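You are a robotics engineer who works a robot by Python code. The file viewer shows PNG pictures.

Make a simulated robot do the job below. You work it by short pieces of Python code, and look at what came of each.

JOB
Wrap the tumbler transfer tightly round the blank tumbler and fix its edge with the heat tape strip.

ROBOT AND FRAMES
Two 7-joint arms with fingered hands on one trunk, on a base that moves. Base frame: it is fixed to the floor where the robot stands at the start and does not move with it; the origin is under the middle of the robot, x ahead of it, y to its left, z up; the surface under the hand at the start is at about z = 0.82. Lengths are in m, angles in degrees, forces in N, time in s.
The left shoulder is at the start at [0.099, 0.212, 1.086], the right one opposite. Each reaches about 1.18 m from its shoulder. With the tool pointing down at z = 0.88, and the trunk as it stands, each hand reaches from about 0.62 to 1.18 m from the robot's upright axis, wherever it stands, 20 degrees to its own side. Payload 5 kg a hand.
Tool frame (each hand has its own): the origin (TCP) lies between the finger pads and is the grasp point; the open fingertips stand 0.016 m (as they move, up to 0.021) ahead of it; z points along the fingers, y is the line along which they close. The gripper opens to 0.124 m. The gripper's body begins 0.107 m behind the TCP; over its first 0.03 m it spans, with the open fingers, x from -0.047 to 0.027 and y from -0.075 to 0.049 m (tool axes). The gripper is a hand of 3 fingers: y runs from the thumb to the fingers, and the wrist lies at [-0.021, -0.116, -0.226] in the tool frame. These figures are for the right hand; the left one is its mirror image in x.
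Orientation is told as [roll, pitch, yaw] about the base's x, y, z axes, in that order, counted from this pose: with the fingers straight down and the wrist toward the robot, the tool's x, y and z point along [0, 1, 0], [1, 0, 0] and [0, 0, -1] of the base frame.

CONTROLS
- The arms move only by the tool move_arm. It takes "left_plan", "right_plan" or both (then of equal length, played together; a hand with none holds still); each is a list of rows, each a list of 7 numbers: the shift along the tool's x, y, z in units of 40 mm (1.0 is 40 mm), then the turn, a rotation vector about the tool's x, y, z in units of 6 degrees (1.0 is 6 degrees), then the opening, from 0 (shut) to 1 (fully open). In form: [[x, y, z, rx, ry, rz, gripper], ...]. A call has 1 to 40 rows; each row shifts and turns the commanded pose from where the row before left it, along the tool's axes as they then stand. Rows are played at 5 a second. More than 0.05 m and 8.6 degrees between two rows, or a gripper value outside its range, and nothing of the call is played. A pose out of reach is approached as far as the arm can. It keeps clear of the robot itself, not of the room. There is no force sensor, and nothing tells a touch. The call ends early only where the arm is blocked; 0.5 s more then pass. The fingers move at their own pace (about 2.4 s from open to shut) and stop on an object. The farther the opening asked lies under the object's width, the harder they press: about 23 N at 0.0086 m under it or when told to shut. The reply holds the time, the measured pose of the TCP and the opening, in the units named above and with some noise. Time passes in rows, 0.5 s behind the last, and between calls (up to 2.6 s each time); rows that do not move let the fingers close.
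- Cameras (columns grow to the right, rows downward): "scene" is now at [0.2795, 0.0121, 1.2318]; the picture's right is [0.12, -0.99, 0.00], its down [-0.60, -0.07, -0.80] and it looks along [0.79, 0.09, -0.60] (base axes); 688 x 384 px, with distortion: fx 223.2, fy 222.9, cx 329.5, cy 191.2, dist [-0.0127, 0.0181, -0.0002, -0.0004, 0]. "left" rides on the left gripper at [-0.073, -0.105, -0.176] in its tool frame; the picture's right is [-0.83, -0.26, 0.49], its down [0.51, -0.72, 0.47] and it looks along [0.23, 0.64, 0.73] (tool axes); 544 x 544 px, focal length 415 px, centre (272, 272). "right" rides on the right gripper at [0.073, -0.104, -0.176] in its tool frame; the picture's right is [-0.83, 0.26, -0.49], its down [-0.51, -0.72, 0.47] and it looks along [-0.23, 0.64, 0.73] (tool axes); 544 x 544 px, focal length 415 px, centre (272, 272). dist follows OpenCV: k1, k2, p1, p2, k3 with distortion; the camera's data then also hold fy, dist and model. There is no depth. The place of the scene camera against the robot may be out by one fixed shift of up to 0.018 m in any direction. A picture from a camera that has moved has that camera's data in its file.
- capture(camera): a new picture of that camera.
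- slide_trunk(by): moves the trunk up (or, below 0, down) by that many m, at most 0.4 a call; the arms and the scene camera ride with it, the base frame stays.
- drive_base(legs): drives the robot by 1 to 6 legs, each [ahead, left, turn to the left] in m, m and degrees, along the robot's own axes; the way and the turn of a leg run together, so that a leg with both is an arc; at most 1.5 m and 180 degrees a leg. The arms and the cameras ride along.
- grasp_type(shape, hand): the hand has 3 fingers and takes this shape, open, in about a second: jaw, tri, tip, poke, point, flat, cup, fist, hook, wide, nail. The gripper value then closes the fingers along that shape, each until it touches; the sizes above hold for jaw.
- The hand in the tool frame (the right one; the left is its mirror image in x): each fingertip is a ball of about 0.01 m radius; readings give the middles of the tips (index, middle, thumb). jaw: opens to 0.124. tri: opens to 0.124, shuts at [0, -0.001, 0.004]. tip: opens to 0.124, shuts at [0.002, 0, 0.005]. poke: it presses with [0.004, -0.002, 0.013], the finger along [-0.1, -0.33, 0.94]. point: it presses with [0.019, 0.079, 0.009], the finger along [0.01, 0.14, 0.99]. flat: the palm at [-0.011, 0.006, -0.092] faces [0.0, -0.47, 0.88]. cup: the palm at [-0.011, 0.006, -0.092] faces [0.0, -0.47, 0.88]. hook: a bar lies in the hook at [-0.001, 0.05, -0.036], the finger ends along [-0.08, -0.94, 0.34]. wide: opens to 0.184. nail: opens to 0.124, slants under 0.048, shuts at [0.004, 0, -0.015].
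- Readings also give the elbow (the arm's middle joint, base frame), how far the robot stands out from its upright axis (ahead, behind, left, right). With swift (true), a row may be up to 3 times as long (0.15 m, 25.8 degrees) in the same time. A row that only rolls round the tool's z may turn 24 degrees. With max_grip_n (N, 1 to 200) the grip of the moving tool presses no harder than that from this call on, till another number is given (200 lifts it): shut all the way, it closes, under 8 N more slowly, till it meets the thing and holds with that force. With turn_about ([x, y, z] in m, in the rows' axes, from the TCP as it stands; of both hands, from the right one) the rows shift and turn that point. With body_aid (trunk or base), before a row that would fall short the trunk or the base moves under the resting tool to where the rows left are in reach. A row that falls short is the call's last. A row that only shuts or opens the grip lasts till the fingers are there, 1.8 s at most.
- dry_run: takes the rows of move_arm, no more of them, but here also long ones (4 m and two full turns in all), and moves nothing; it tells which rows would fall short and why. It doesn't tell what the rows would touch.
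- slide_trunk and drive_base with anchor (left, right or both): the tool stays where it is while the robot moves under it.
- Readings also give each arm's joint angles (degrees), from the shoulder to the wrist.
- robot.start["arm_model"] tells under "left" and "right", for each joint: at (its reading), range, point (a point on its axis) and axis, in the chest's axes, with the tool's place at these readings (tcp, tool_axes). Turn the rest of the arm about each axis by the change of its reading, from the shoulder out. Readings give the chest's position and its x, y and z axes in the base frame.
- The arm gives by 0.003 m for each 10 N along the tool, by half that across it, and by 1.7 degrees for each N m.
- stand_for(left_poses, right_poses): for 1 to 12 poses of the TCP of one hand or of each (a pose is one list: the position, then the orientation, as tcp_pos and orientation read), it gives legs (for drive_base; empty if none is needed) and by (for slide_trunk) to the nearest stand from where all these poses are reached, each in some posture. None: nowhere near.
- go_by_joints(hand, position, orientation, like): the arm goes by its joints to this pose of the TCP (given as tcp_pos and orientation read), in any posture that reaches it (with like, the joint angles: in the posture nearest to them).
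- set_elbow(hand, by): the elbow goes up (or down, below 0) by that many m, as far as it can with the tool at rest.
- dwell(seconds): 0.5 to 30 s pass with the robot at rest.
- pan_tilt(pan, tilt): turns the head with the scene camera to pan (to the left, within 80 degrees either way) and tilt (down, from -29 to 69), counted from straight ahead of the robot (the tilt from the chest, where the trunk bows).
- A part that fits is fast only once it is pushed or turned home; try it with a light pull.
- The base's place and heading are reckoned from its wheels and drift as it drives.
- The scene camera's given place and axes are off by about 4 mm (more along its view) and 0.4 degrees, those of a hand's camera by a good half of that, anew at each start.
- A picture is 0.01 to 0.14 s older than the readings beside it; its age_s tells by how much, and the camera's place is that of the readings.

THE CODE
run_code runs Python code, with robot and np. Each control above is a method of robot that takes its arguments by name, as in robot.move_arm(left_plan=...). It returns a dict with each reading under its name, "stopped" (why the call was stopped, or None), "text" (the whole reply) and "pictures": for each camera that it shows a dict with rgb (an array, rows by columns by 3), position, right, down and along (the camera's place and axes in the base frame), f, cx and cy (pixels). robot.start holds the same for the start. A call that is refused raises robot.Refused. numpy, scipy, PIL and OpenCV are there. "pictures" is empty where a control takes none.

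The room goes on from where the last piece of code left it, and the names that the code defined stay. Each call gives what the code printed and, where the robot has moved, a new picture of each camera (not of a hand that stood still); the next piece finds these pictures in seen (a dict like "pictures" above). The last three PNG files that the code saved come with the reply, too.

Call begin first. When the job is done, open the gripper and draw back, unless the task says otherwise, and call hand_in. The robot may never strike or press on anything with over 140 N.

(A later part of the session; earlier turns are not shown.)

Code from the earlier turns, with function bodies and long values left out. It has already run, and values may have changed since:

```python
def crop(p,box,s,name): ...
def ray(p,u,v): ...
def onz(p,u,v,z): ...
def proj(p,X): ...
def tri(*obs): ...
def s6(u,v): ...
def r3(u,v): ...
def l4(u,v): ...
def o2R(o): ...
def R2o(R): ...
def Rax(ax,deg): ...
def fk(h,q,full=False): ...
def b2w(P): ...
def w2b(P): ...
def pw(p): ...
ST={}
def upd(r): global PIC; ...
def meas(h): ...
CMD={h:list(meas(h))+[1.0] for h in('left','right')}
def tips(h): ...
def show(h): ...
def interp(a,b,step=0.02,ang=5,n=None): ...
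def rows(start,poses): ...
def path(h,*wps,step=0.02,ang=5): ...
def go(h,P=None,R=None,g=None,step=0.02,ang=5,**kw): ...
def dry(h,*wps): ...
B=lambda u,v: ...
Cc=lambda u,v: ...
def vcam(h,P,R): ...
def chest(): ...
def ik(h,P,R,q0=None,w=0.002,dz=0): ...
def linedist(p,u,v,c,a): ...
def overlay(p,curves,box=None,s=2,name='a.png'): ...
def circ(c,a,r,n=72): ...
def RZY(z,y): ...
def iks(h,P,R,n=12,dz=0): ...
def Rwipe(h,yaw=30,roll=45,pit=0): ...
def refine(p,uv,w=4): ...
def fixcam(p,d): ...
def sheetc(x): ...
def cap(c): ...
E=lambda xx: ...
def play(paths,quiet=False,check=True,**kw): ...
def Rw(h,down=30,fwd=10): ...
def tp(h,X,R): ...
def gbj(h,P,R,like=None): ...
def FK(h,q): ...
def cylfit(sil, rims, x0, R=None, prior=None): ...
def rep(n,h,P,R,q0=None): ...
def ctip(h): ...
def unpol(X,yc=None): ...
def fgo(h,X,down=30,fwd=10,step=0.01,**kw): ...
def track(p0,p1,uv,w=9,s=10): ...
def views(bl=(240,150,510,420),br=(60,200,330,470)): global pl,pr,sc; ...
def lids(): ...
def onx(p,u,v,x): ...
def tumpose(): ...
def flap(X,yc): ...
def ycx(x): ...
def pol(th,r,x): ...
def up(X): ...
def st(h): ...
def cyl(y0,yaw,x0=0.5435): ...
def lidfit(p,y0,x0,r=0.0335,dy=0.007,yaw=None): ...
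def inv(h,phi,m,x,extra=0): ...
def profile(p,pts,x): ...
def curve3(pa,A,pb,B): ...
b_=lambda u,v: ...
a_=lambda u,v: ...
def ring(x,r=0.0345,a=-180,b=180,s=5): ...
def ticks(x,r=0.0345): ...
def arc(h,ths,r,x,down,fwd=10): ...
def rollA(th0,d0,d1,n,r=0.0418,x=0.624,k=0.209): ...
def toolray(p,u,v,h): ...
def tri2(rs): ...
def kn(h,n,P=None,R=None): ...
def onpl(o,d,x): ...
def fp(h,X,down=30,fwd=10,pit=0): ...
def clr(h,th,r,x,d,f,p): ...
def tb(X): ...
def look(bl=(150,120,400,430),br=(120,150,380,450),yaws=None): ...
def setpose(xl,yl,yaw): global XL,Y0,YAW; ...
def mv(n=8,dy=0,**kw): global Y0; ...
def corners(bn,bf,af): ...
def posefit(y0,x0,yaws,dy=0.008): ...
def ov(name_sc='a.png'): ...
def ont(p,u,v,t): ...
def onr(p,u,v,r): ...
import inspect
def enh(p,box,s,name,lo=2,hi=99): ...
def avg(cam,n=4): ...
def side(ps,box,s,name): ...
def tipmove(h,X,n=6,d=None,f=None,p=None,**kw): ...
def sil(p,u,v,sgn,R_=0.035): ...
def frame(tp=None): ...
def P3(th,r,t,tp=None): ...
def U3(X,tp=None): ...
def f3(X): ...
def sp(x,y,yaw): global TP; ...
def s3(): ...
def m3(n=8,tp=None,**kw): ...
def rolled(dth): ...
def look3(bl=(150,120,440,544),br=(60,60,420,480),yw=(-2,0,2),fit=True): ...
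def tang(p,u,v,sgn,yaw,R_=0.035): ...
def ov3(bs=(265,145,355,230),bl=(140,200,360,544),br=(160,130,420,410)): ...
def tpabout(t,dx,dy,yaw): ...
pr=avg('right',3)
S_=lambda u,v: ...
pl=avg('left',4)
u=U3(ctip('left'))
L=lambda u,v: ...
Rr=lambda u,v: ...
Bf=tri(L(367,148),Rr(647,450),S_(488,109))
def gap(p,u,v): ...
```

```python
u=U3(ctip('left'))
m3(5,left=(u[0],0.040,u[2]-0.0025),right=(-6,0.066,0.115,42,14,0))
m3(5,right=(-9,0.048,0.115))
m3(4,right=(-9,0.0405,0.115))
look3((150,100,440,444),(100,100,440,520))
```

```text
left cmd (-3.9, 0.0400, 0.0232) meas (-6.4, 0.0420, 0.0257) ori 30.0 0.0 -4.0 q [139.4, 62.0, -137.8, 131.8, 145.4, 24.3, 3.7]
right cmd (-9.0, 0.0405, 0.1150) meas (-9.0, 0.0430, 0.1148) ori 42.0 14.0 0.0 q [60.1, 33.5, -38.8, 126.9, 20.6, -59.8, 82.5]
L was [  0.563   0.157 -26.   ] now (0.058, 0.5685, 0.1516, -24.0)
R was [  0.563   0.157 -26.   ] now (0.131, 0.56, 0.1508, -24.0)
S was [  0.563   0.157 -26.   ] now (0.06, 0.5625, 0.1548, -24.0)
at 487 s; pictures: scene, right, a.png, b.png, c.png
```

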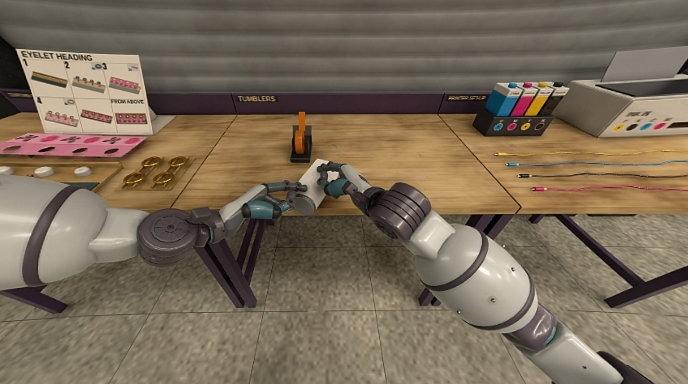

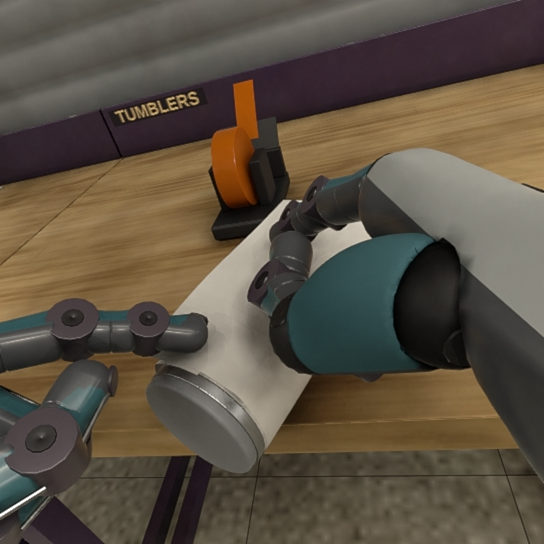

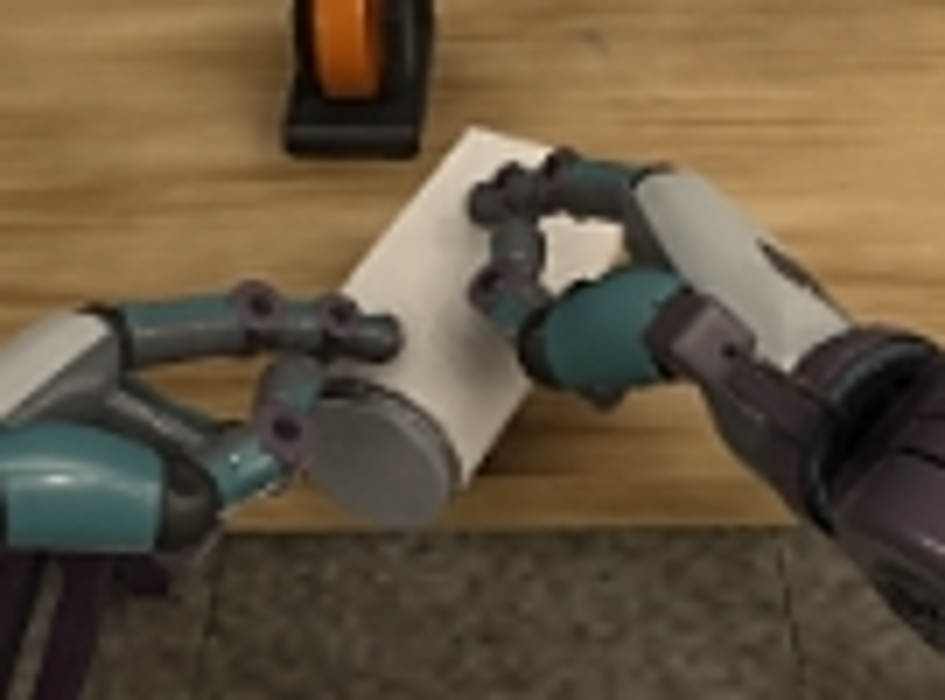

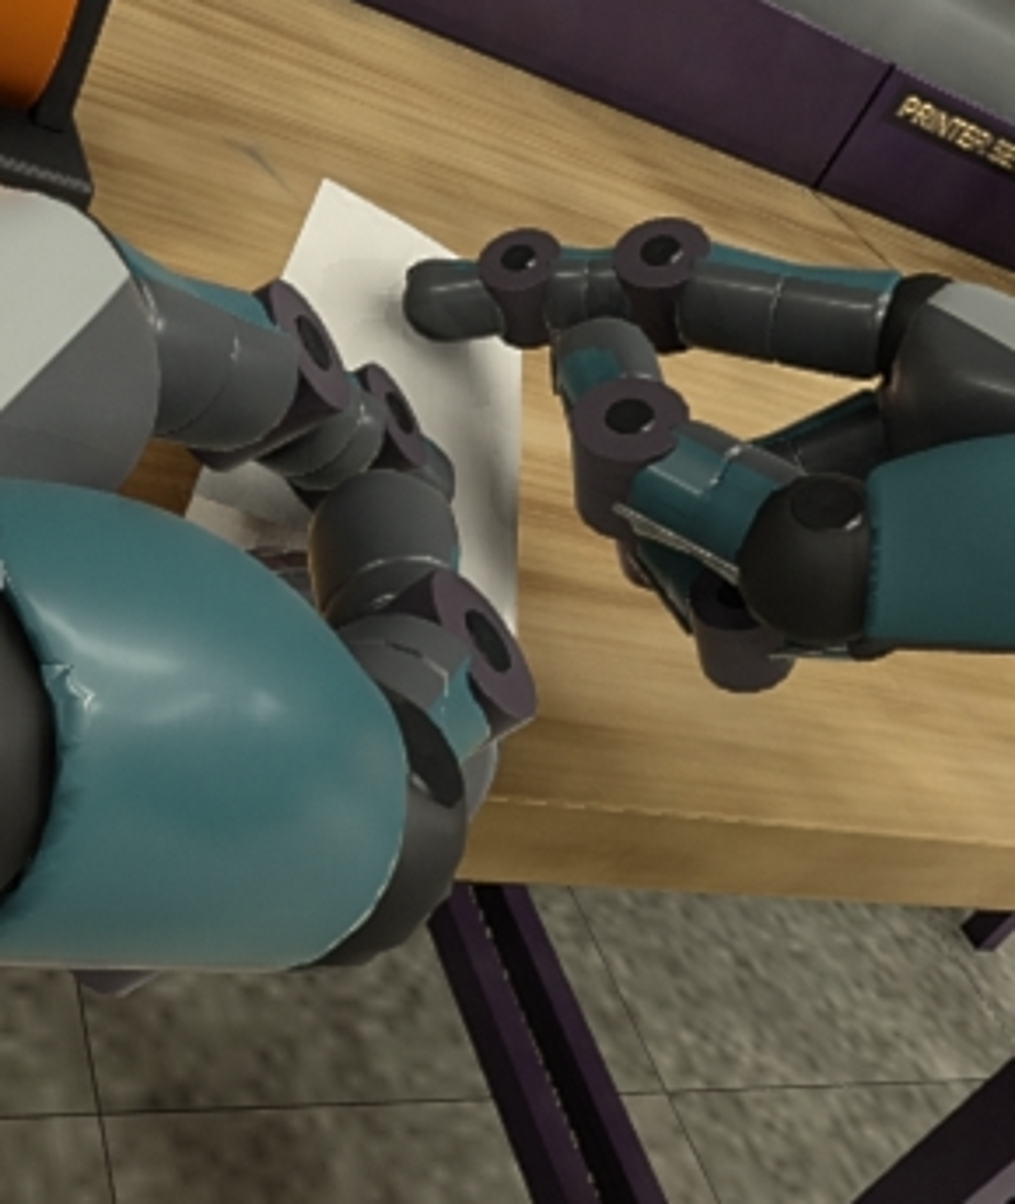

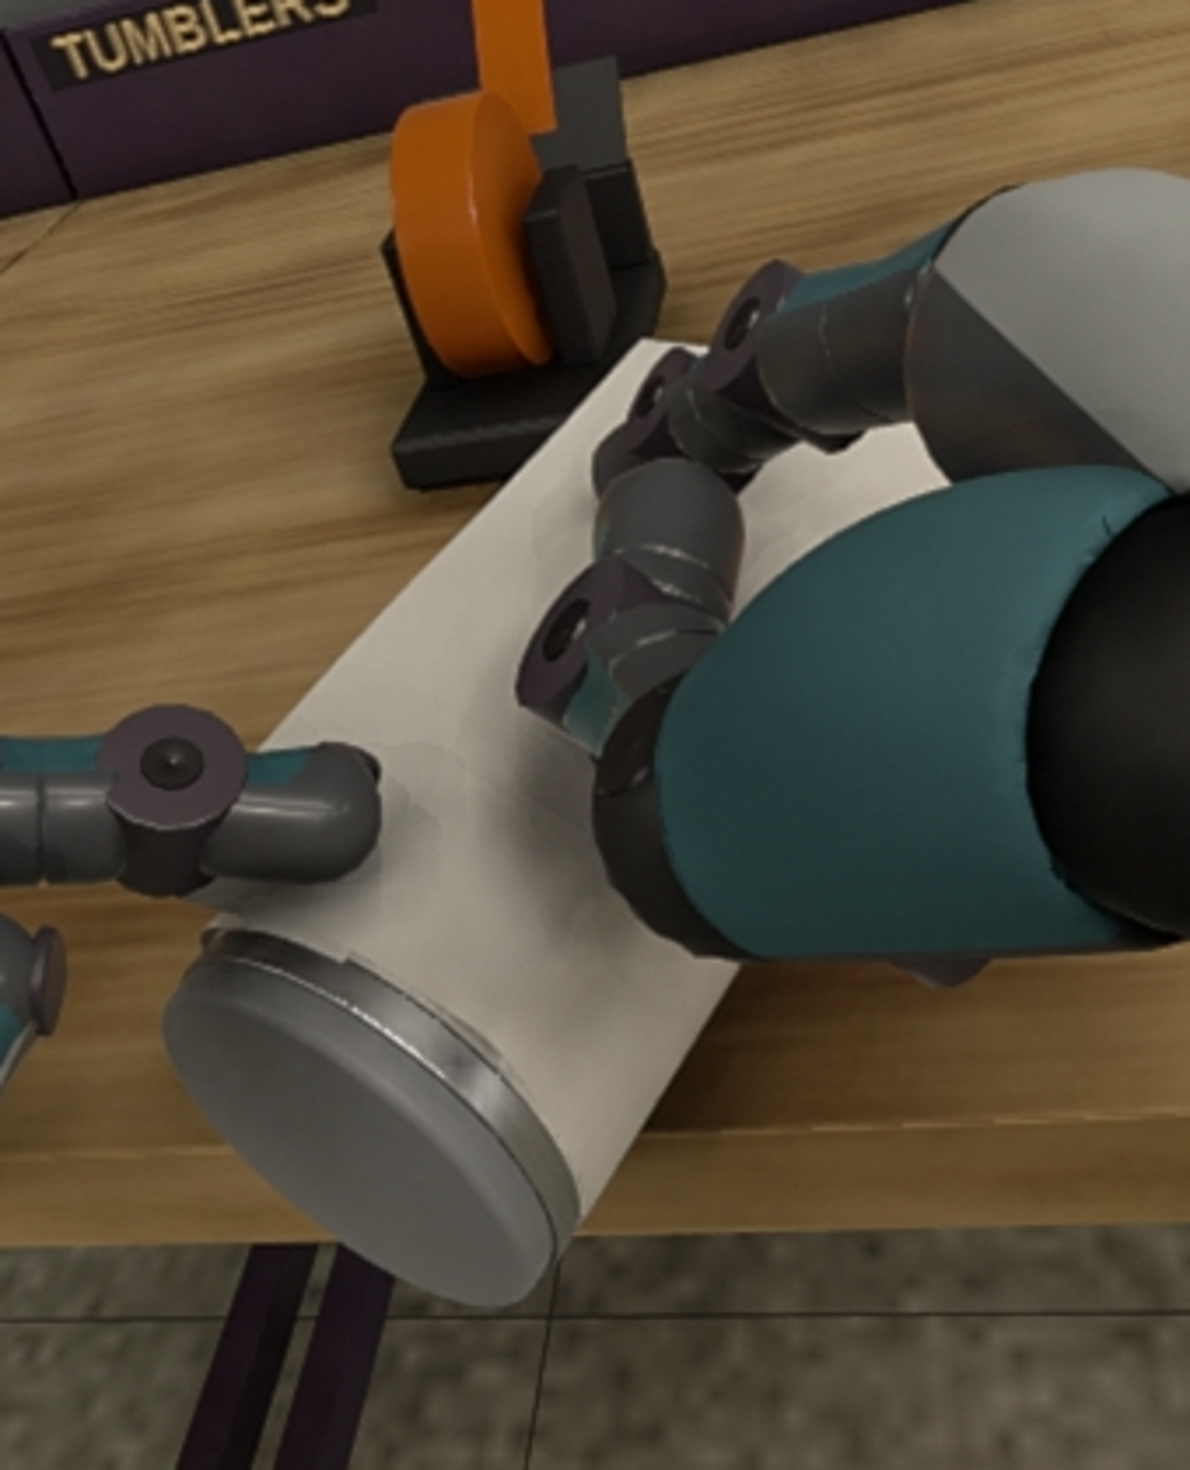

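```python
sp(0.5625,0.1555,-25.3)
Rr=lambda u,v:(pr,100+u/3.5,100+v/3.5)
print('A corner',f3(onr(*Rr(347,962),0.035)))
Bf=tri(L(325,178),Rr(643,338),S_(471,125));print(tb(Bf[0]),Bf[1]);s3()
u=U3(ctip('right'))
m3(3,left=(-8,0.060,0.024),right=(u[0],0.040,u[2]))
m3(4,left=(-25,0.085,0.04,30,-4,-4))
m3(8,tp=rolled(15),right=(u[0]+15,0.040,u[2]),left=(-25,0.085,0.05,30,-6,-4))
look3((150,100,440,444),(100,100,440,520))
```

```text
A corner (17.6, 0.0350, 0.0112)
th -48.4 r 0.0570 t 0.1742 | flat(B) -71.0 flat(A) -25.7 [0.0012, 0.0014, 0.0012]
left cmd (-5.7, 0.0401, 0.0231) meas (-8.1, 0.0421, 0.0255) ori 30.0 0.0 -4.0 q [139.4, 62.0, -137.8, 131.8, 145.4, 24.3, 3.7]
right cmd (-9.2, 0.0405, 0.1149) meas (-9.3, 0.0431, 0.1147) ori 42.0 14.0 0.0 q [60.1, 33.5, -38.8, 126.9, 20.6, -59.8, 82.5]
left cmd (-25.0, 0.0850, 0.0500) meas (-25.1, 0.0852, 0.0509) ori 30.0 -6.0 -4.0 q [144.9, 62.7, -135.4, 126.0, 148.7, 8.4, 6.3]
right cmd (5.8, 0.0400, 0.1149) meas (8.7, 0.0423, 0.1154) ori 42.0 14.0 0.0 q [58.5, 36.4, -37.4, 128.7, 21.7, -58.6, 82.8]
L was [  0.5576   0.1452 -25.3   ] now (0.148, 0.5646, 0.1438, -23.3)
R was [  0.5576   0.1452 -25.3   ] now (0.121, 0.5616, 0.147, -25.3)
S was [  0.5576   0.1452 -25.3   ] now (0.055, 0.5616, 0.141, -23.3)
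at 493 s; pictures: scene, right, left, a.png, b.png, c.png
```

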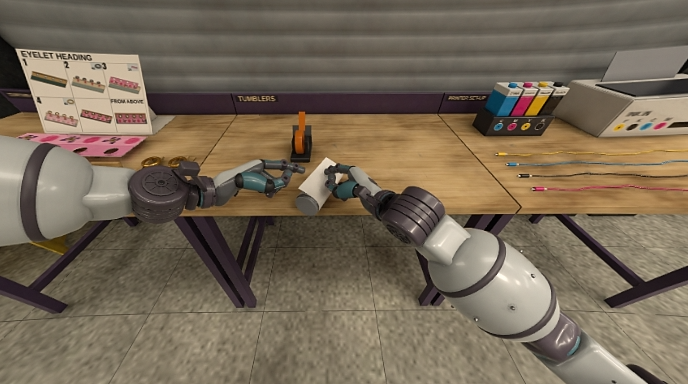

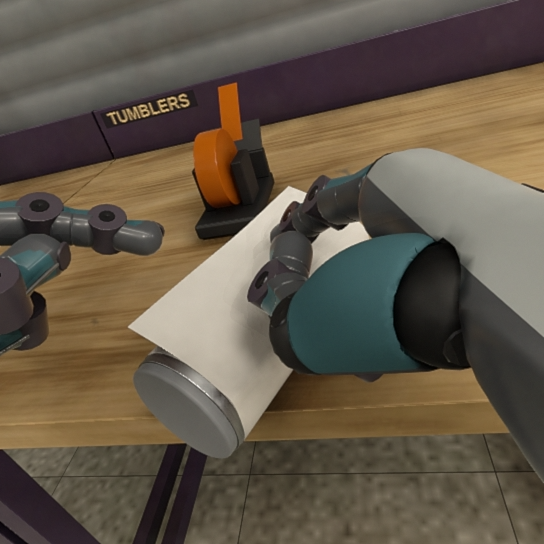

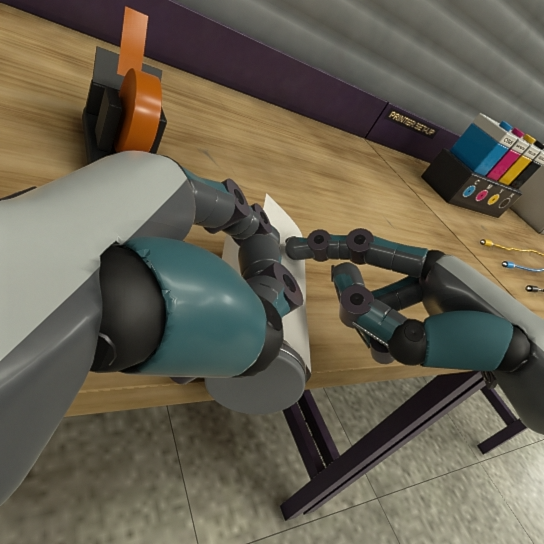

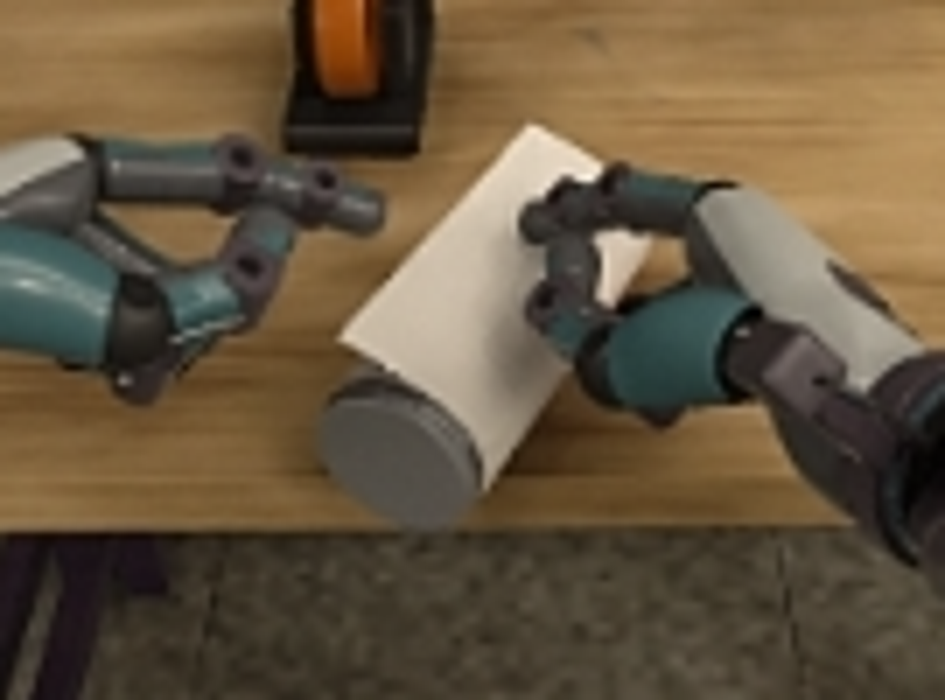

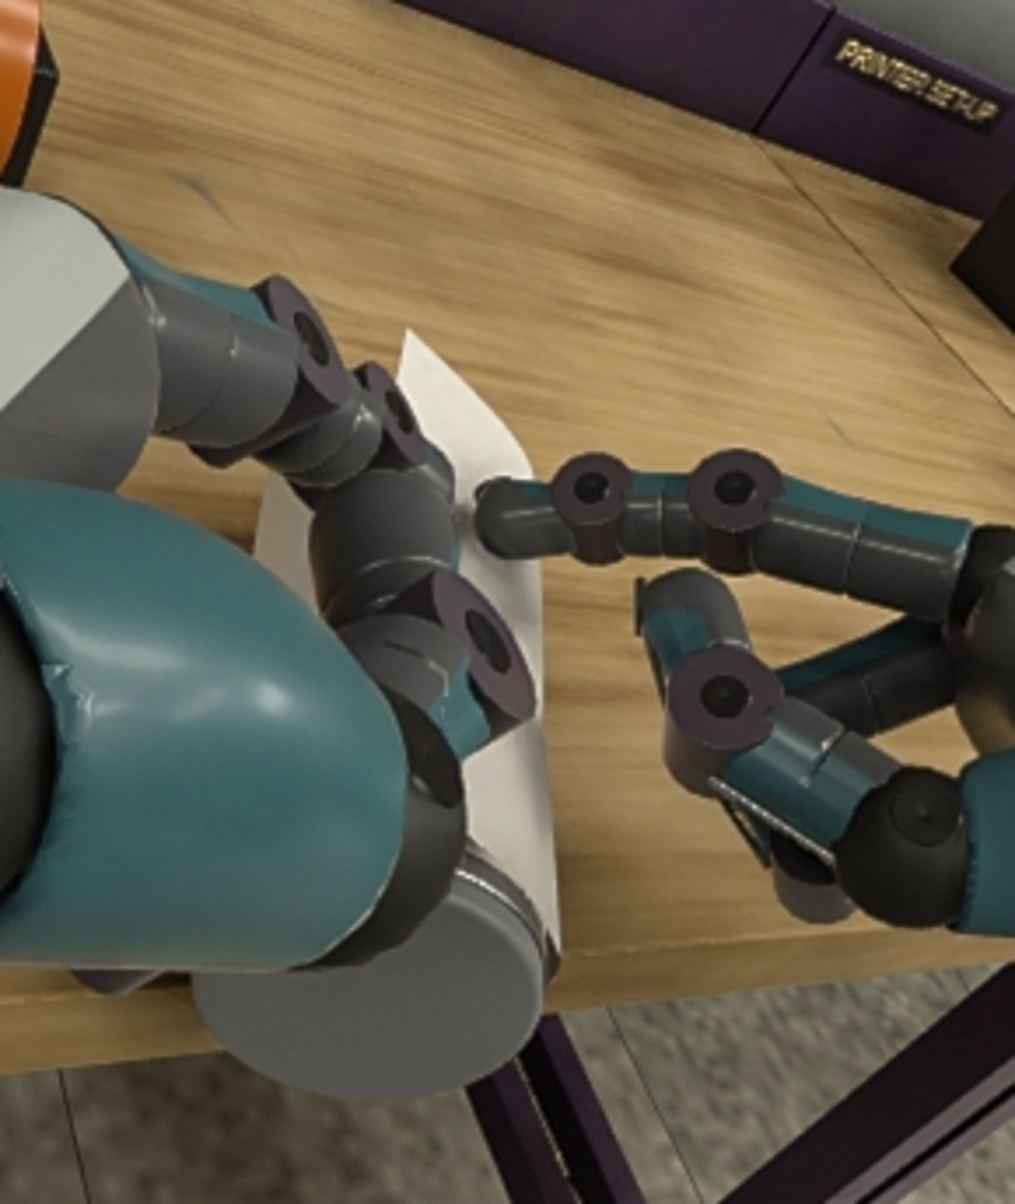

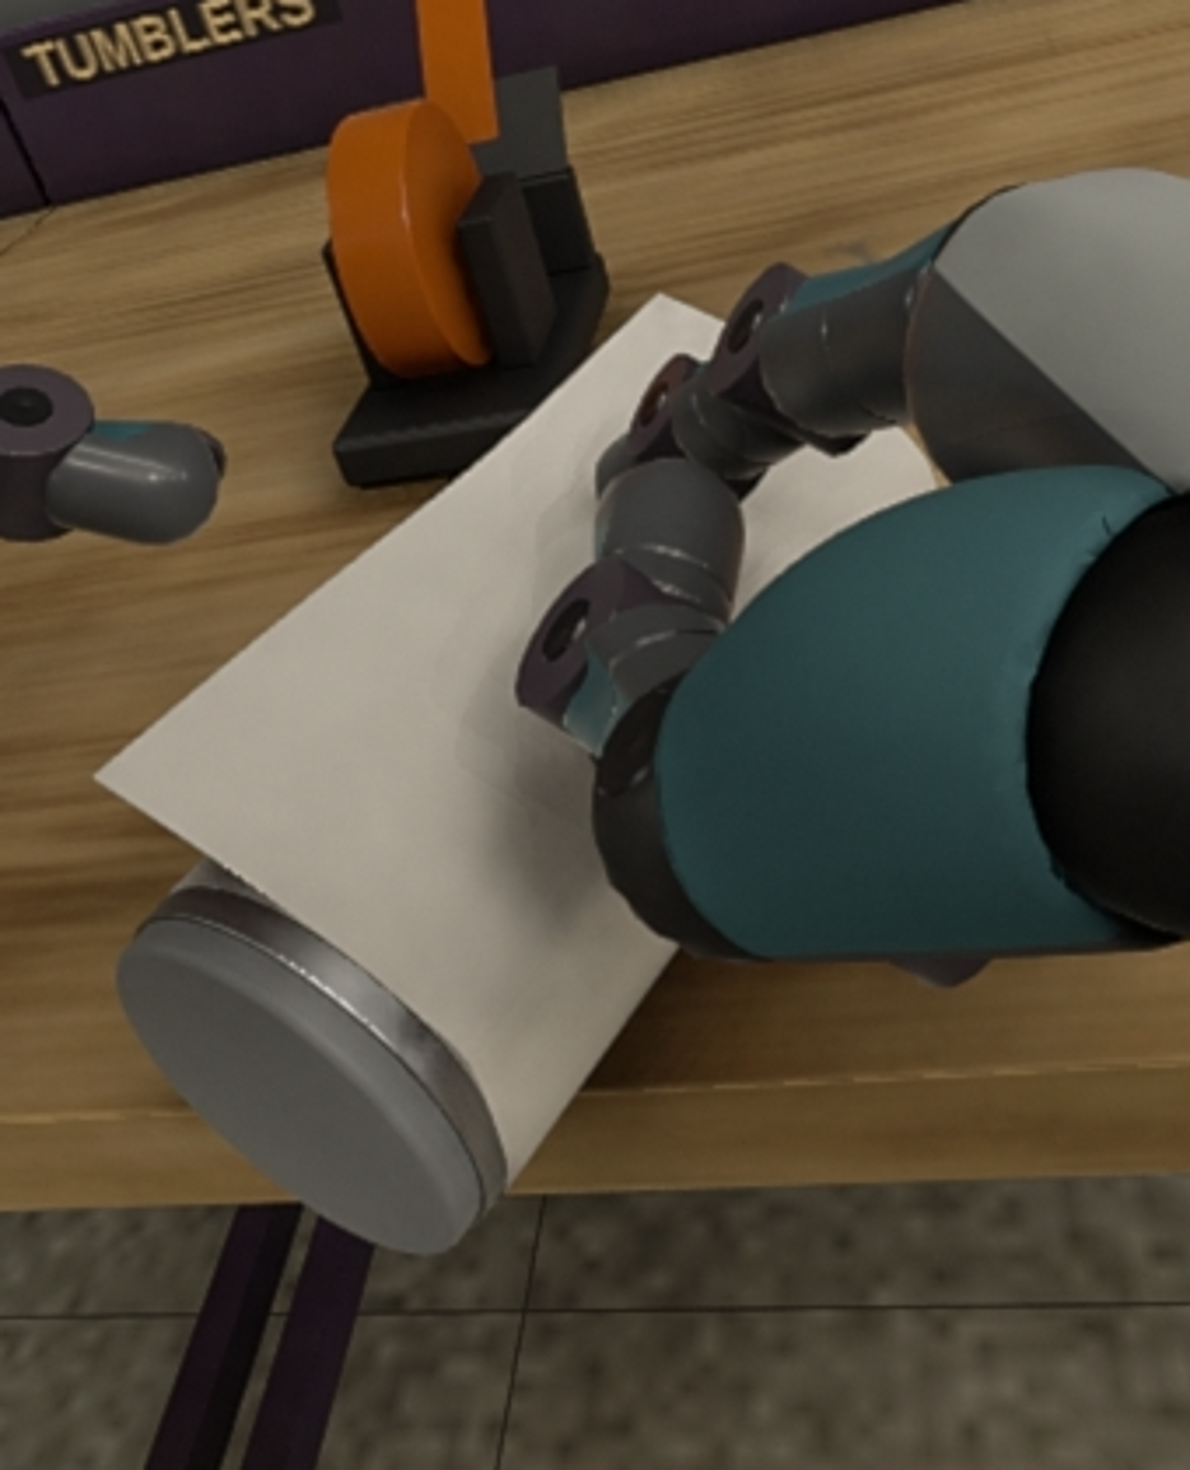

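```python
sp(0.5625,0.1455,-24.5)
Bn=tri(Rr(94,776),S_(338,342));Bf=tri(L(408,329),Rr(660,293),S_(531,123));print(tb(Bn[0]),Bn[1]);print(tb(Bf[0]),Bf[1]);s3()
d=Bf[0]-Bn[0];print(np.degrees(np.arctan2(d[1],d[0])),np.linalg.norm(d))
print('L right',[gap(*L(u,v)) for u,v in [(533,470),(543,650),(560,945)]])
print('L left',[gap(*L(u,v)) for u,v in [(262,510),(255,550)]])
print('S right',[gap(*S_(u,v)) for u,v in [(650,240),(565,375),(487,490)]])
def clr3(h,th,r,t,d,f,p):
    w=fp(h,P3(th,r,t),d,f,p);print(h,(th,t,d,f,p),[n+f3(kn(h,n,w[0],w[1])) for n in ['PIP','thumb']],ik(h,w[0],w[1])[:3]);return w
clr3('left',-25,0.042,0.088,32,-8,-4);clr3('left',-25,0.042,0.088,34,-14,-4)
```

```text
th -28.4 r 0.0542 t 0.0109 | flat(B) -47.4 flat(A) -9.4 [0.0017, 0.0017]
th -23.6 r 0.0518 t 0.1712 | flat(B) -39.5 flat(A) -7.7 [0.0015, 0.0004, 0.0016]
left cmd (-23.1, 0.0838, 0.0462) meas (-23.2, 0.0840, 0.0471) ori 30.0 -6.0 -4.0 q [144.9, 62.7, -135.4, 126.0, 148.7, 8.4, 6.3]
right cmd (11.3, 0.0406, 0.1105) meas (13.9, 0.0431, 0.1110) ori 42.0 14.0 0.0 q [58.5, 36.4, -37.4, 128.7, 21.7, -58.6, 82.8]
-26.320491358687555 0.16036709723871928
L right ['(57.1, 0.0384, 0.1811)', '(57.2, 0.0376, 0.1017)', '(57.4, 0.0369, 0.0129)']
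L left ['(-104.1, 0.0368, 0.1539)', '(-104.2, 0.0367, 0.1357)']
S right ['(113.3, 0.0341, 0.1865)', '(113.2, 0.0350, 0.0871)', '(113.3, 0.0339, 0.0147)']
left (-25, 0.088, 32, -8, -4) ['PIP(-62.4, 0.0613, 0.0307)', 'thumb(-27.2, 0.0658, 0.0424)'] (array([ 139.,   56., -131.,  120.,  148.,    8.,    8.]), np.float64(0.0), np.float64(0.0))
left (-25, 0.088, 34, -14, -4) ['PIP(-61.0, 0.0677, 0.0335)', 'thumb(-28.5, 0.0703, 0.0451)'] (array([ 141.,   56., -132.,  117.,  150.,   -2.,    7.]), np.float64(0.0), np.float64(0.0))
at 493 s; pictures: none, as the robot has not moved
```

```python
c,a,s=frame();zz=np.array([0,0,1.])
Tn=np.array([0.79,0,-0.62]);Tu=np.array([0.62,0,0.79])
seeds=([58,56,-37,131,51,-41,80],[141,49,-135,120,154,20,4],[30,20,0,90,0,0,0],[30,20,0,90,0,60,0],[60,30,-30,100,-60,40,60])
def reach(name,P,R,h='left'):
    out=[]
    for q0 in seeds:
        q,e1,e2,pts=ik(h,np.array(P,float),R,q0)
        if e1<1 and e2<1: out.append((q.astype(int).tolist(),pts[3].round(2).tolist()))
    print(name,len(out));[print('   ',o) for o in out[:3]]
reach('side grasp',[0.958,0.19,0.935],RZY([0,-1,0],Tn))
reach('side grasp 25 fwd',[0.958,0.19,0.935],Rax(Tn,-25)@RZY([0,-1,0],Tn))
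reach('top grasp',[0.958,0.19,0.935],o2R([0,10,0]))
tl=np.radians(10);e=s*np.cos(tl)-zz*np.sin(tl);dn=-(zz*np.cos(tl)+s*np.sin(tl))
Pp=P3(10,0.038,0.087)-e*0.055
reach('lay side',Pp,RZY(a,dn));reach('lay tongue',Pp,RZY(e,dn))
print(Pp)
```

```text
side grasp 5
    ([94, 16, -21, 42, 87, -64, 55], [0.41, 0.42, 0.95])
    ([115, 28, -95, 42, 162, -44, 38], [0.43, 0.49, 1.08])
    ([94, 1, 20, 42, 48, -79, 49], [0.42, 0.32, 0.94])
side grasp 25 fwd 5
    ([81, 15, -17, 58, 91, -44, 68], [0.36, 0.42, 0.86])
    ([99, 33, -72, 58, 162, -23, 40], [0.38, 0.53, 0.98])
    ([81, -3, 19, 58, 60, -63, 62], [0.37, 0.29, 0.85])
top grasp 4
    ([116, 9, -55, 35, 48, -77, 21], [0.47, 0.34, 1.1])
    ([139, 4, -145, 35, 135, -52, 21], [0.46, 0.32, 1.25])
    ([109, -4, -4, 35, 0, -84, 6], [0.46, 0.26, 1.06])
lay side 4
    ([48, 0, -13, 127, 5, -88, 168], [0.15, 0.3, 0.69])
    ([65, 33, -41, 127, -162, 79, 27], [0.24, 0.55, 0.81])
    ([65, 33, -41, 127, -162, 79, 27], [0.24, 0.54, 0.81])
lay tongue 5
    ([88, 33, -41, 82, 99, -100, 108], [0.35, 0.54, 0.93])
    ([142, 35, -134, 82, 162, -62, 77], [0.39, 0.55, 1.25])
    ([81, 22, -23, 82, 85, -113, 109], [0.34, 0.47, 0.87])
[0.6614 0.1527 0.9018]
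at 493 s; pictures: none, as the robot has not moved
```

```python
for ph in (20,35,50):
    p_=np.radians(ph)
    reach('grasp %d'%ph,[0.958,0.19,0.935],RZY(np.cos(p_)*np.array([0,-1,0])-np.sin(p_)*Tu,Tn))
    reach('lay %d'%ph,Pp,RZY(np.cos(p_)*a+np.sin(p_)*e,dn))
```

```text
grasp 20 5
    ([112, 9, -21, 13, 75, -76, 35], [0.46, 0.36, 1.08])
    ([119, 13, -108, 13, 162, -68, 31], [0.46, 0.37, 1.1])
    ([112, 5, 24, 12, 31, -79, 32], [0.46, 0.35, 1.09])
lay 20 4
    ([56, 23, -19, 123, 37, -82, 170], [0.2, 0.48, 0.75])
    ([53, -21, 11, 123, 12, -103, 127], [0.17, 0.14, 0.73])
    ([61, 32, -27, 123, -139, 76, -2], [0.21, 0.54, 0.79])
grasp 35 0
lay 35 4
    ([65, 37, -28, 117, 60, -73, 163], [0.23, 0.58, 0.83])
    ([59, -16, 14, 117, 23, -113, 121], [0.22, 0.18, 0.74])
    ([66, 38, -29, 117, -120, 72, -16], [0.23, 0.58, 0.83])
grasp 50 0
lay 50 5
    ([74, 42, -36, 109, 78, -72, 148], [0.25, 0.61, 0.88])
    ([154, 42, -145, 109, 159, -14, 105], [0.33, 0.6, 1.31])
    ([62, 1, 5, 109, 46, -113, 126], [0.25, 0.31, 0.74])
at 493 s; pictures: none, as the robot has not moved
```

```python
P0,R0,_=CMD['left']
p=path('left',(P0+[0.02,0.06,0.07],R0),([0.80,0.24,1.04],o2R([-20,0,0])),([0.90,0.20,1.03],o2R([0,5,0])),step=0.03,ang=7);print(len(p))
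play({'left':p})
r=upd(robot.grasp_type(shape='tip',hand='left'));CMD['left'][2]=1.0
print(ST['left_fingertips'],ST['left_finger_gap'],ST['left_joint angles'],ST['left_elbow'])
```

```text
17
left P [0.9    0.2032 1.0324] o [-59.5   3.7  -5. ] gap 0.0 err mm [0.  3.2 2.4] deg 59.3 q [117.1, 37.6, -78.4, 61.8, 124.7, -43.2, 24.6] elb [0.392 0.565 1.11 ]
[[-0.0011, 0.0699, 0.0047], [0.0131, -0.0051, -0.0582], [-0.0021, -0.066, 0.0037]] 0.1149 [117.1, 37.6, -78.4, 61.8, 124.7, -43.1, 24.6] [0.5735, 0.735, 1.1055]
at 501 s; pictures: scene, left
```

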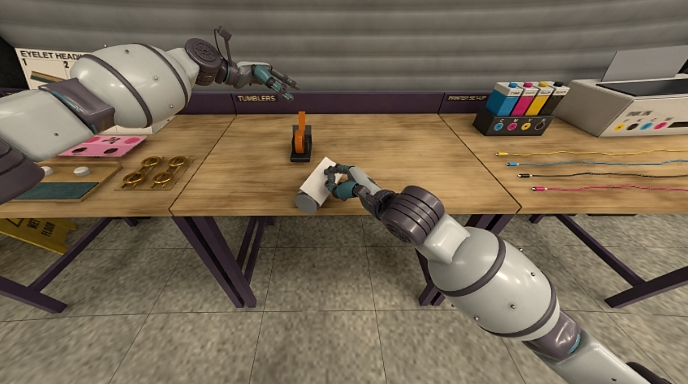

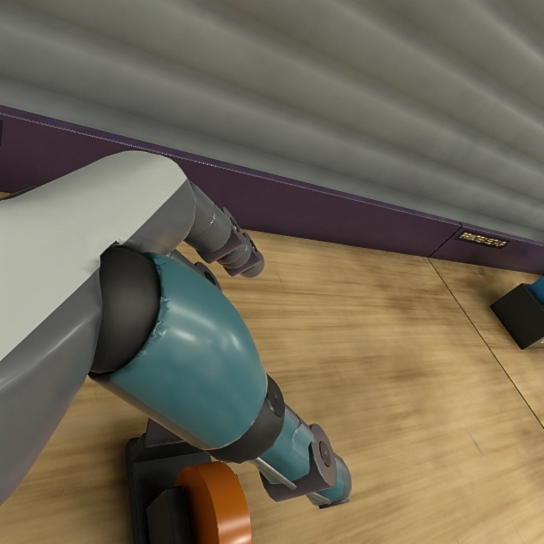

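```python
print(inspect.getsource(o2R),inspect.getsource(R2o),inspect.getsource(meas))
import types,re
used=set()
for n,f in list(globals().items()):
    if isinstance(f,types.FunctionType): used|={x for x in f.__code__.co_names if x in globals() and not isinstance(globals()[x],(types.FunctionType,types.ModuleType))}
print(sorted(used))
R0=np.array([[0,1,0],[1,0,0],[0,0,-1.]]).T
show('left');show('right')
```

```text
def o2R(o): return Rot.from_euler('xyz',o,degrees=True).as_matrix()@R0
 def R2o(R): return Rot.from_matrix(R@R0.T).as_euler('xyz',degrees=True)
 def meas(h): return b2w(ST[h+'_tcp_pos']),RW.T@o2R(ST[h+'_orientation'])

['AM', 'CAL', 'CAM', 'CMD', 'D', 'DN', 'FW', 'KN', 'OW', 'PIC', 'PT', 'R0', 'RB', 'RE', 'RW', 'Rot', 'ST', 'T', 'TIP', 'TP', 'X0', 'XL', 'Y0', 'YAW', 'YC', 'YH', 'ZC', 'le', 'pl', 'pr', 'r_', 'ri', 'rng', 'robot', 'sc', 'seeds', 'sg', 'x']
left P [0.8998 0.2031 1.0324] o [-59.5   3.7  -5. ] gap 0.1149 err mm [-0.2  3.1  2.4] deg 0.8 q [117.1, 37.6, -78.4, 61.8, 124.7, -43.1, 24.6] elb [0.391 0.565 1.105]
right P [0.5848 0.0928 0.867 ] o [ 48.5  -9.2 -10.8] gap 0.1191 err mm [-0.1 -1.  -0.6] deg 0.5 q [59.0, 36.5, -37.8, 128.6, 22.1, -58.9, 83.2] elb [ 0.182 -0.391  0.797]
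at 501 s; pictures: none, as the robot has not moved
```

```python
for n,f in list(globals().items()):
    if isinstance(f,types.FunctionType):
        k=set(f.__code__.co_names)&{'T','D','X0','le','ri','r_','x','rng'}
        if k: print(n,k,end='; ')
print()
go('left',[0.92,0.20,1.02],o2R([0,5,0]),0.3,ang=7)
print(ST['left_fingertips'],ST['left_finger_gap'])
pl=avg('left',3);pr=avg('right',3);sc=avg('scene',3)
crop(pl,(150,150,450,544),3,'b.png')
```

```text
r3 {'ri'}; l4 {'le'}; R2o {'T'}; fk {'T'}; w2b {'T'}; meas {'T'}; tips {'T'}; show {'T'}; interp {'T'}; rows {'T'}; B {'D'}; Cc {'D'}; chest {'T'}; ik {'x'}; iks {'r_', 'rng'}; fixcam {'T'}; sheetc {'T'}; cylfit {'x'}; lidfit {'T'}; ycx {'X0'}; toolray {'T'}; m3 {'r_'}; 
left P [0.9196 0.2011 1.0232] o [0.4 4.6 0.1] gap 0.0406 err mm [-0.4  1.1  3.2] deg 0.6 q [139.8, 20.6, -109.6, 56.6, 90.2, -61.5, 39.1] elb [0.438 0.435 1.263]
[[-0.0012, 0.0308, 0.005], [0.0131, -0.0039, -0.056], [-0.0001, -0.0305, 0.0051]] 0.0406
at 506 s; pictures: scene, left, b.png
```

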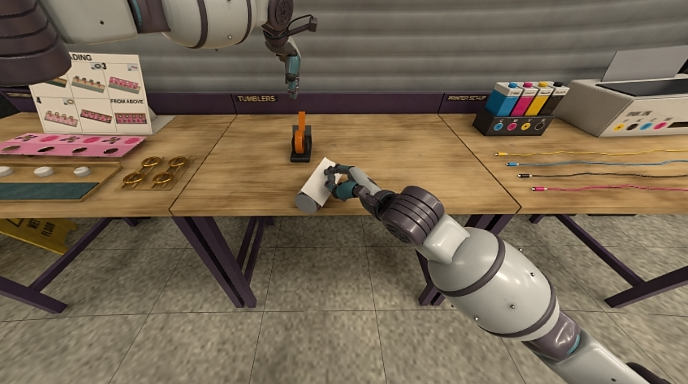

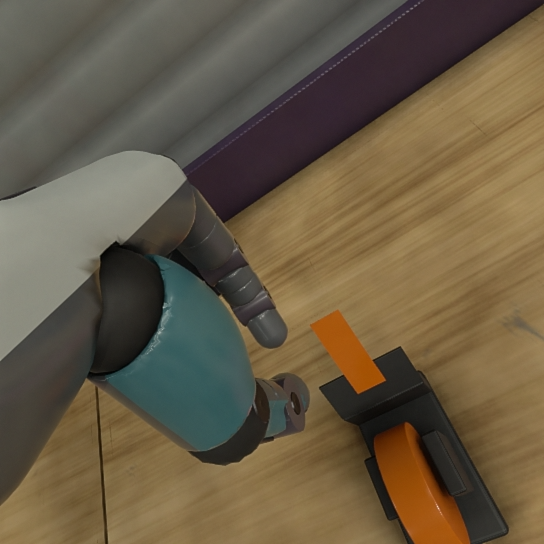

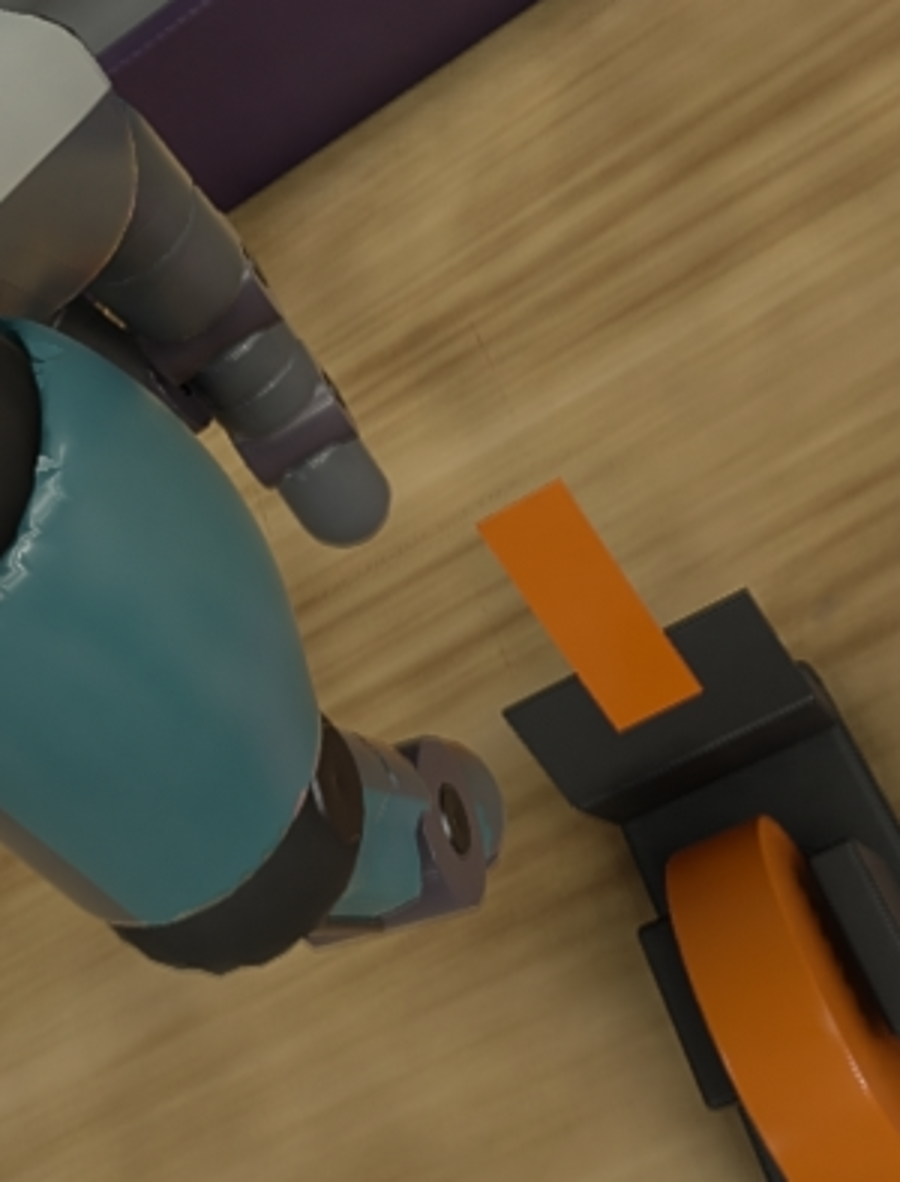

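```python
pl1=pl
go('left',[0.93,0.255,0.995],o2R([-35,8,0]),0.3,ang=7)
pl=avg('left',3)
crop(pl,(200,150,500,450),3.5,'b.png');crop(pr,(180,60,300,240),6,'c.png')
```

```text
left P [0.9294 0.2563 0.9985] o [-34.4   7.3   0.3] gap 0.0394 err mm [-0.6  1.3  3.5] deg 0.9 q [126.8, 32.8, -92.4, 53.7, 109.8, -51.4, 29.7] elb [0.412 0.528 1.172]
at 508 s; pictures: scene, left, b.png, c.png
```

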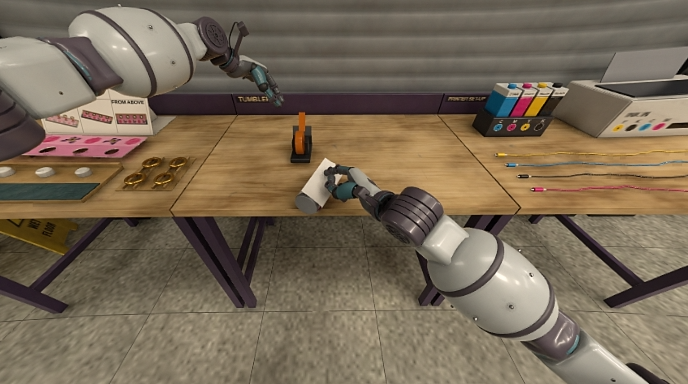

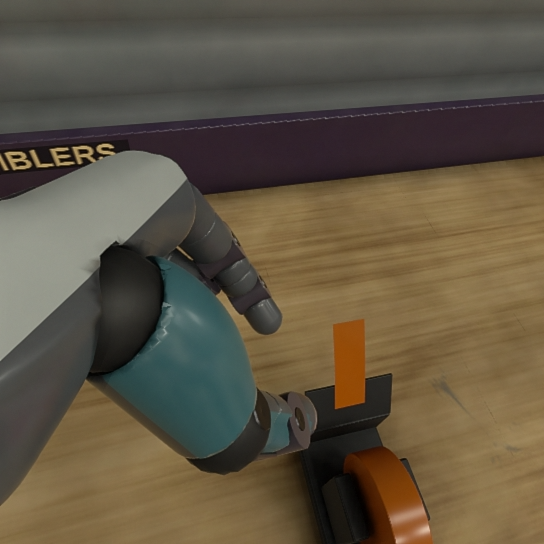

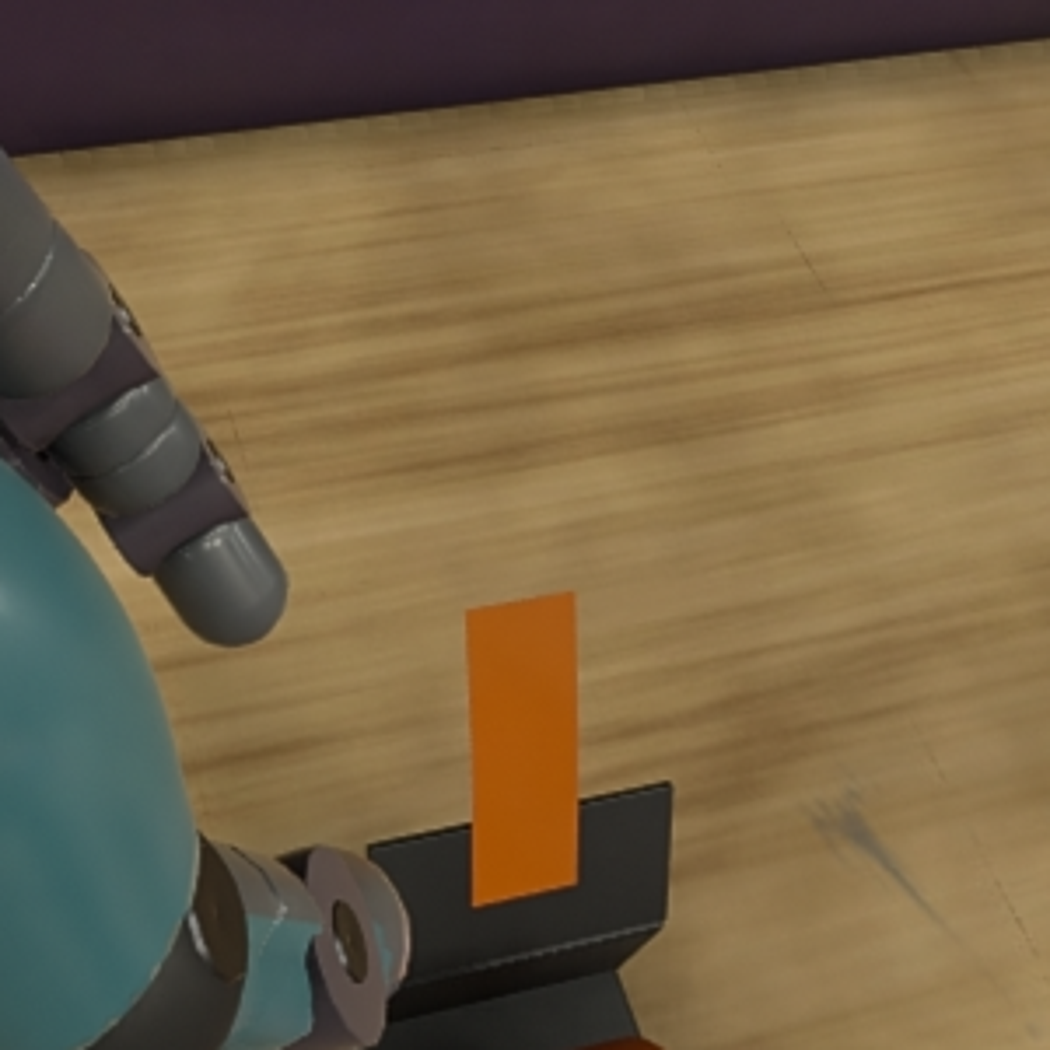

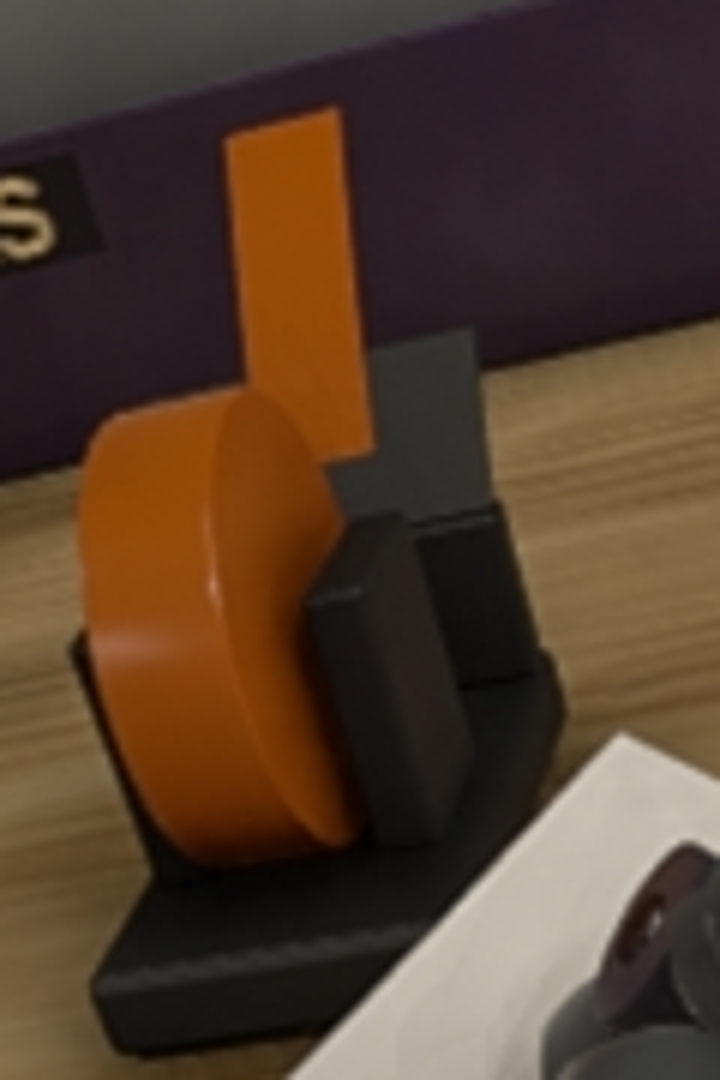

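```python
v1=lambda u,v:(pl1,150+u/3,150+v/3);v2=lambda u,v:(pl,200+u/3.5,150+v/3.5);v3=lambda u,v:(pr,180+u/6,60+v/6)
K={}
for n,p1,p2,p3 in [('TL',(476,525),(466,610),(224,137)),('TR',(560,478),(574,591),(340,105)),('BL',(620,733),(473,908),None),('BR',(704,688),(578,884),(376,454)),('plateR',(746,588),(671,781),(474,327))]:
    X,e_=tri(v1(*p1),v2(*p2));print(n,X,e_,end=' ');K[n]=X
    if p3: print(tri(v1(*p1),v2(*p2),v3(*p3)))
    else: print()
top=(K['TL']+K['TR'])/2;bot=(K['BL']+K['BR'])/2;print(top,bot,np.linalg.norm(top-bot),np.linalg.norm(K['TL']-K['TR']),np.degrees(np.arctan2((top-bot)[2],(top-bot)[0])))
for o_ in ([0,15,0],[-20,15,0],[-30,20,0],[-35,25,0],[-30,15,-15]):
    R_=o2R(o_);print(o_,'y.n',np.degrees(np.arccos(R_[:,1]@Tn)).round(0),'strip in tool',(R_.T@(-Tu)).round(2),ik('left',np.array([0.955,0.19,0.94]),R_)[:3])
```

```text
TL [0.967  0.1969 0.9505] [0.0005, 0.0005] (array([0.9698, 0.1964, 0.9437]), [0.0023, 0.002, 0.0014])
TR [0.9666 0.1736 0.9505] [0.0007, 0.0007] (array([0.9697, 0.1722, 0.9437]), [0.0028, 0.0018, 0.0016])
BL [0.9241 0.1981 0.8959] [0.0006, 0.0006] 
BR [0.9242 0.1738 0.8962] [0.001, 0.001] (array([0.9262, 0.1727, 0.8872]), [0.0028, 0.0024, 0.0014])
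plateR [0.9364 0.1515 0.9118] [0.0007, 0.0007] (array([0.9388, 0.1498, 0.9035]), [0.0026, 0.0022, 0.0013])
[0.9668 0.1852 0.9505] [0.9242 0.186  0.896 ] 0.06916456786456979 0.023268822564105535 51.956762806206875
[0, 15, 0] y.n 23.0 strip in tool [ 0.   -0.39  0.92] (array([ 128.,    4., -105.,   20.,   99.,  -69.,   17.]), np.float64(0.0), np.float64(0.0))
[-20, 15, 0] y.n 23.0 strip in tool [ 0.32 -0.39  0.87] (array([126.,  14., -97.,  30., 107., -63.,  23.]), np.float64(0.0), np.float64(0.0))
[-30, 20, 0] y.n 17.0 strip in tool [ 0.48 -0.31  0.83] (array([124.,  10., -91.,  17., 113., -68.,  18.]), np.float64(0.0), np.float64(0.0))
[-35, 25, 0] y.n 12.0 strip in tool [ 0.56 -0.23  0.8 ] (array([123.,   7., -89.,   9., 116., -71.,  17.]), np.float64(4.6), np.float64(1.7))
[-30, 15, -15] y.n 26.0 strip in tool [ 0.32 -0.37  0.88] (array([123.,   7., -87.,   9., 117., -70.,  -3.]), np.float64(6.2), np.float64(2.2))
at 508 s; pictures: none, as the robot has not moved
```

```python
Rt=o2R([-20,17,0]);Xp=np.array([0.957,0.185,0.938]);Pt=Xp-Rt@[-0.001,0,0.005]-[0,0.001,0.003]
print(ik('left',Pt,Rt)[:3])
go('left',Pt-0.05*Rt[:,2],Rt,0.3)
go('left',Pt,Rt,0.3,step=0.008)
pl=avg('left',3);pr=avg('right',3);sc=avg('scene',3)
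crop(pl,(200,250,420,500),4,'b.png');crop(pr,(170,20,310,200),6,'c.png');print(tips('left'))
```

```text
(array([125.,   9., -96.,  19., 108., -67.,  18.]), np.float64(0.0), np.float64(0.0))
left hand would fall short: row 4 (row 4: the arm is stretched; short by 0.008 m and 2.0 degrees; the last pose is in reach with the trunk moved by -0.15 m; with body_aid the robot looks for a place from which the rows are in reach)
left fingertips at the last pose, as now bent (base frame): [[1.033, 0.199, 0.974], [1.029, 0.235, 1.035], [0.982, 0.217, 0.992]]
Traceback (most recent call last):
  File "code204", line 3, in <module>
    go('left',Pt-0.05*Rt[:,2],Rt,0.3)
    ~~^^^^^^^^^^^^^^^^^^^^^^^^^^^^^^^
  File "code6", line 58, in go
    def go(h,P=None,R=None,g=None,step=0.02,ang=5,**kw): return play({h:path(h,(P,R,g),step=step,ang=ang)},**kw)
                                                                ~~~~^^^^^^^^^^^^^^^^^^^^^^^^^^^^^^^^^^^^^^^^^^^^
  File "code32", line 8, in play
    if 'every row is in reach' not in t or 'short' in t: print(t);raise Exception('dry run failed')
                                                                  ^^^^^^^^^^^^^^^^^^^^^^^^^^^^^^^^^
Exception: dry run failed
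at 508 s; pictures: scene
```

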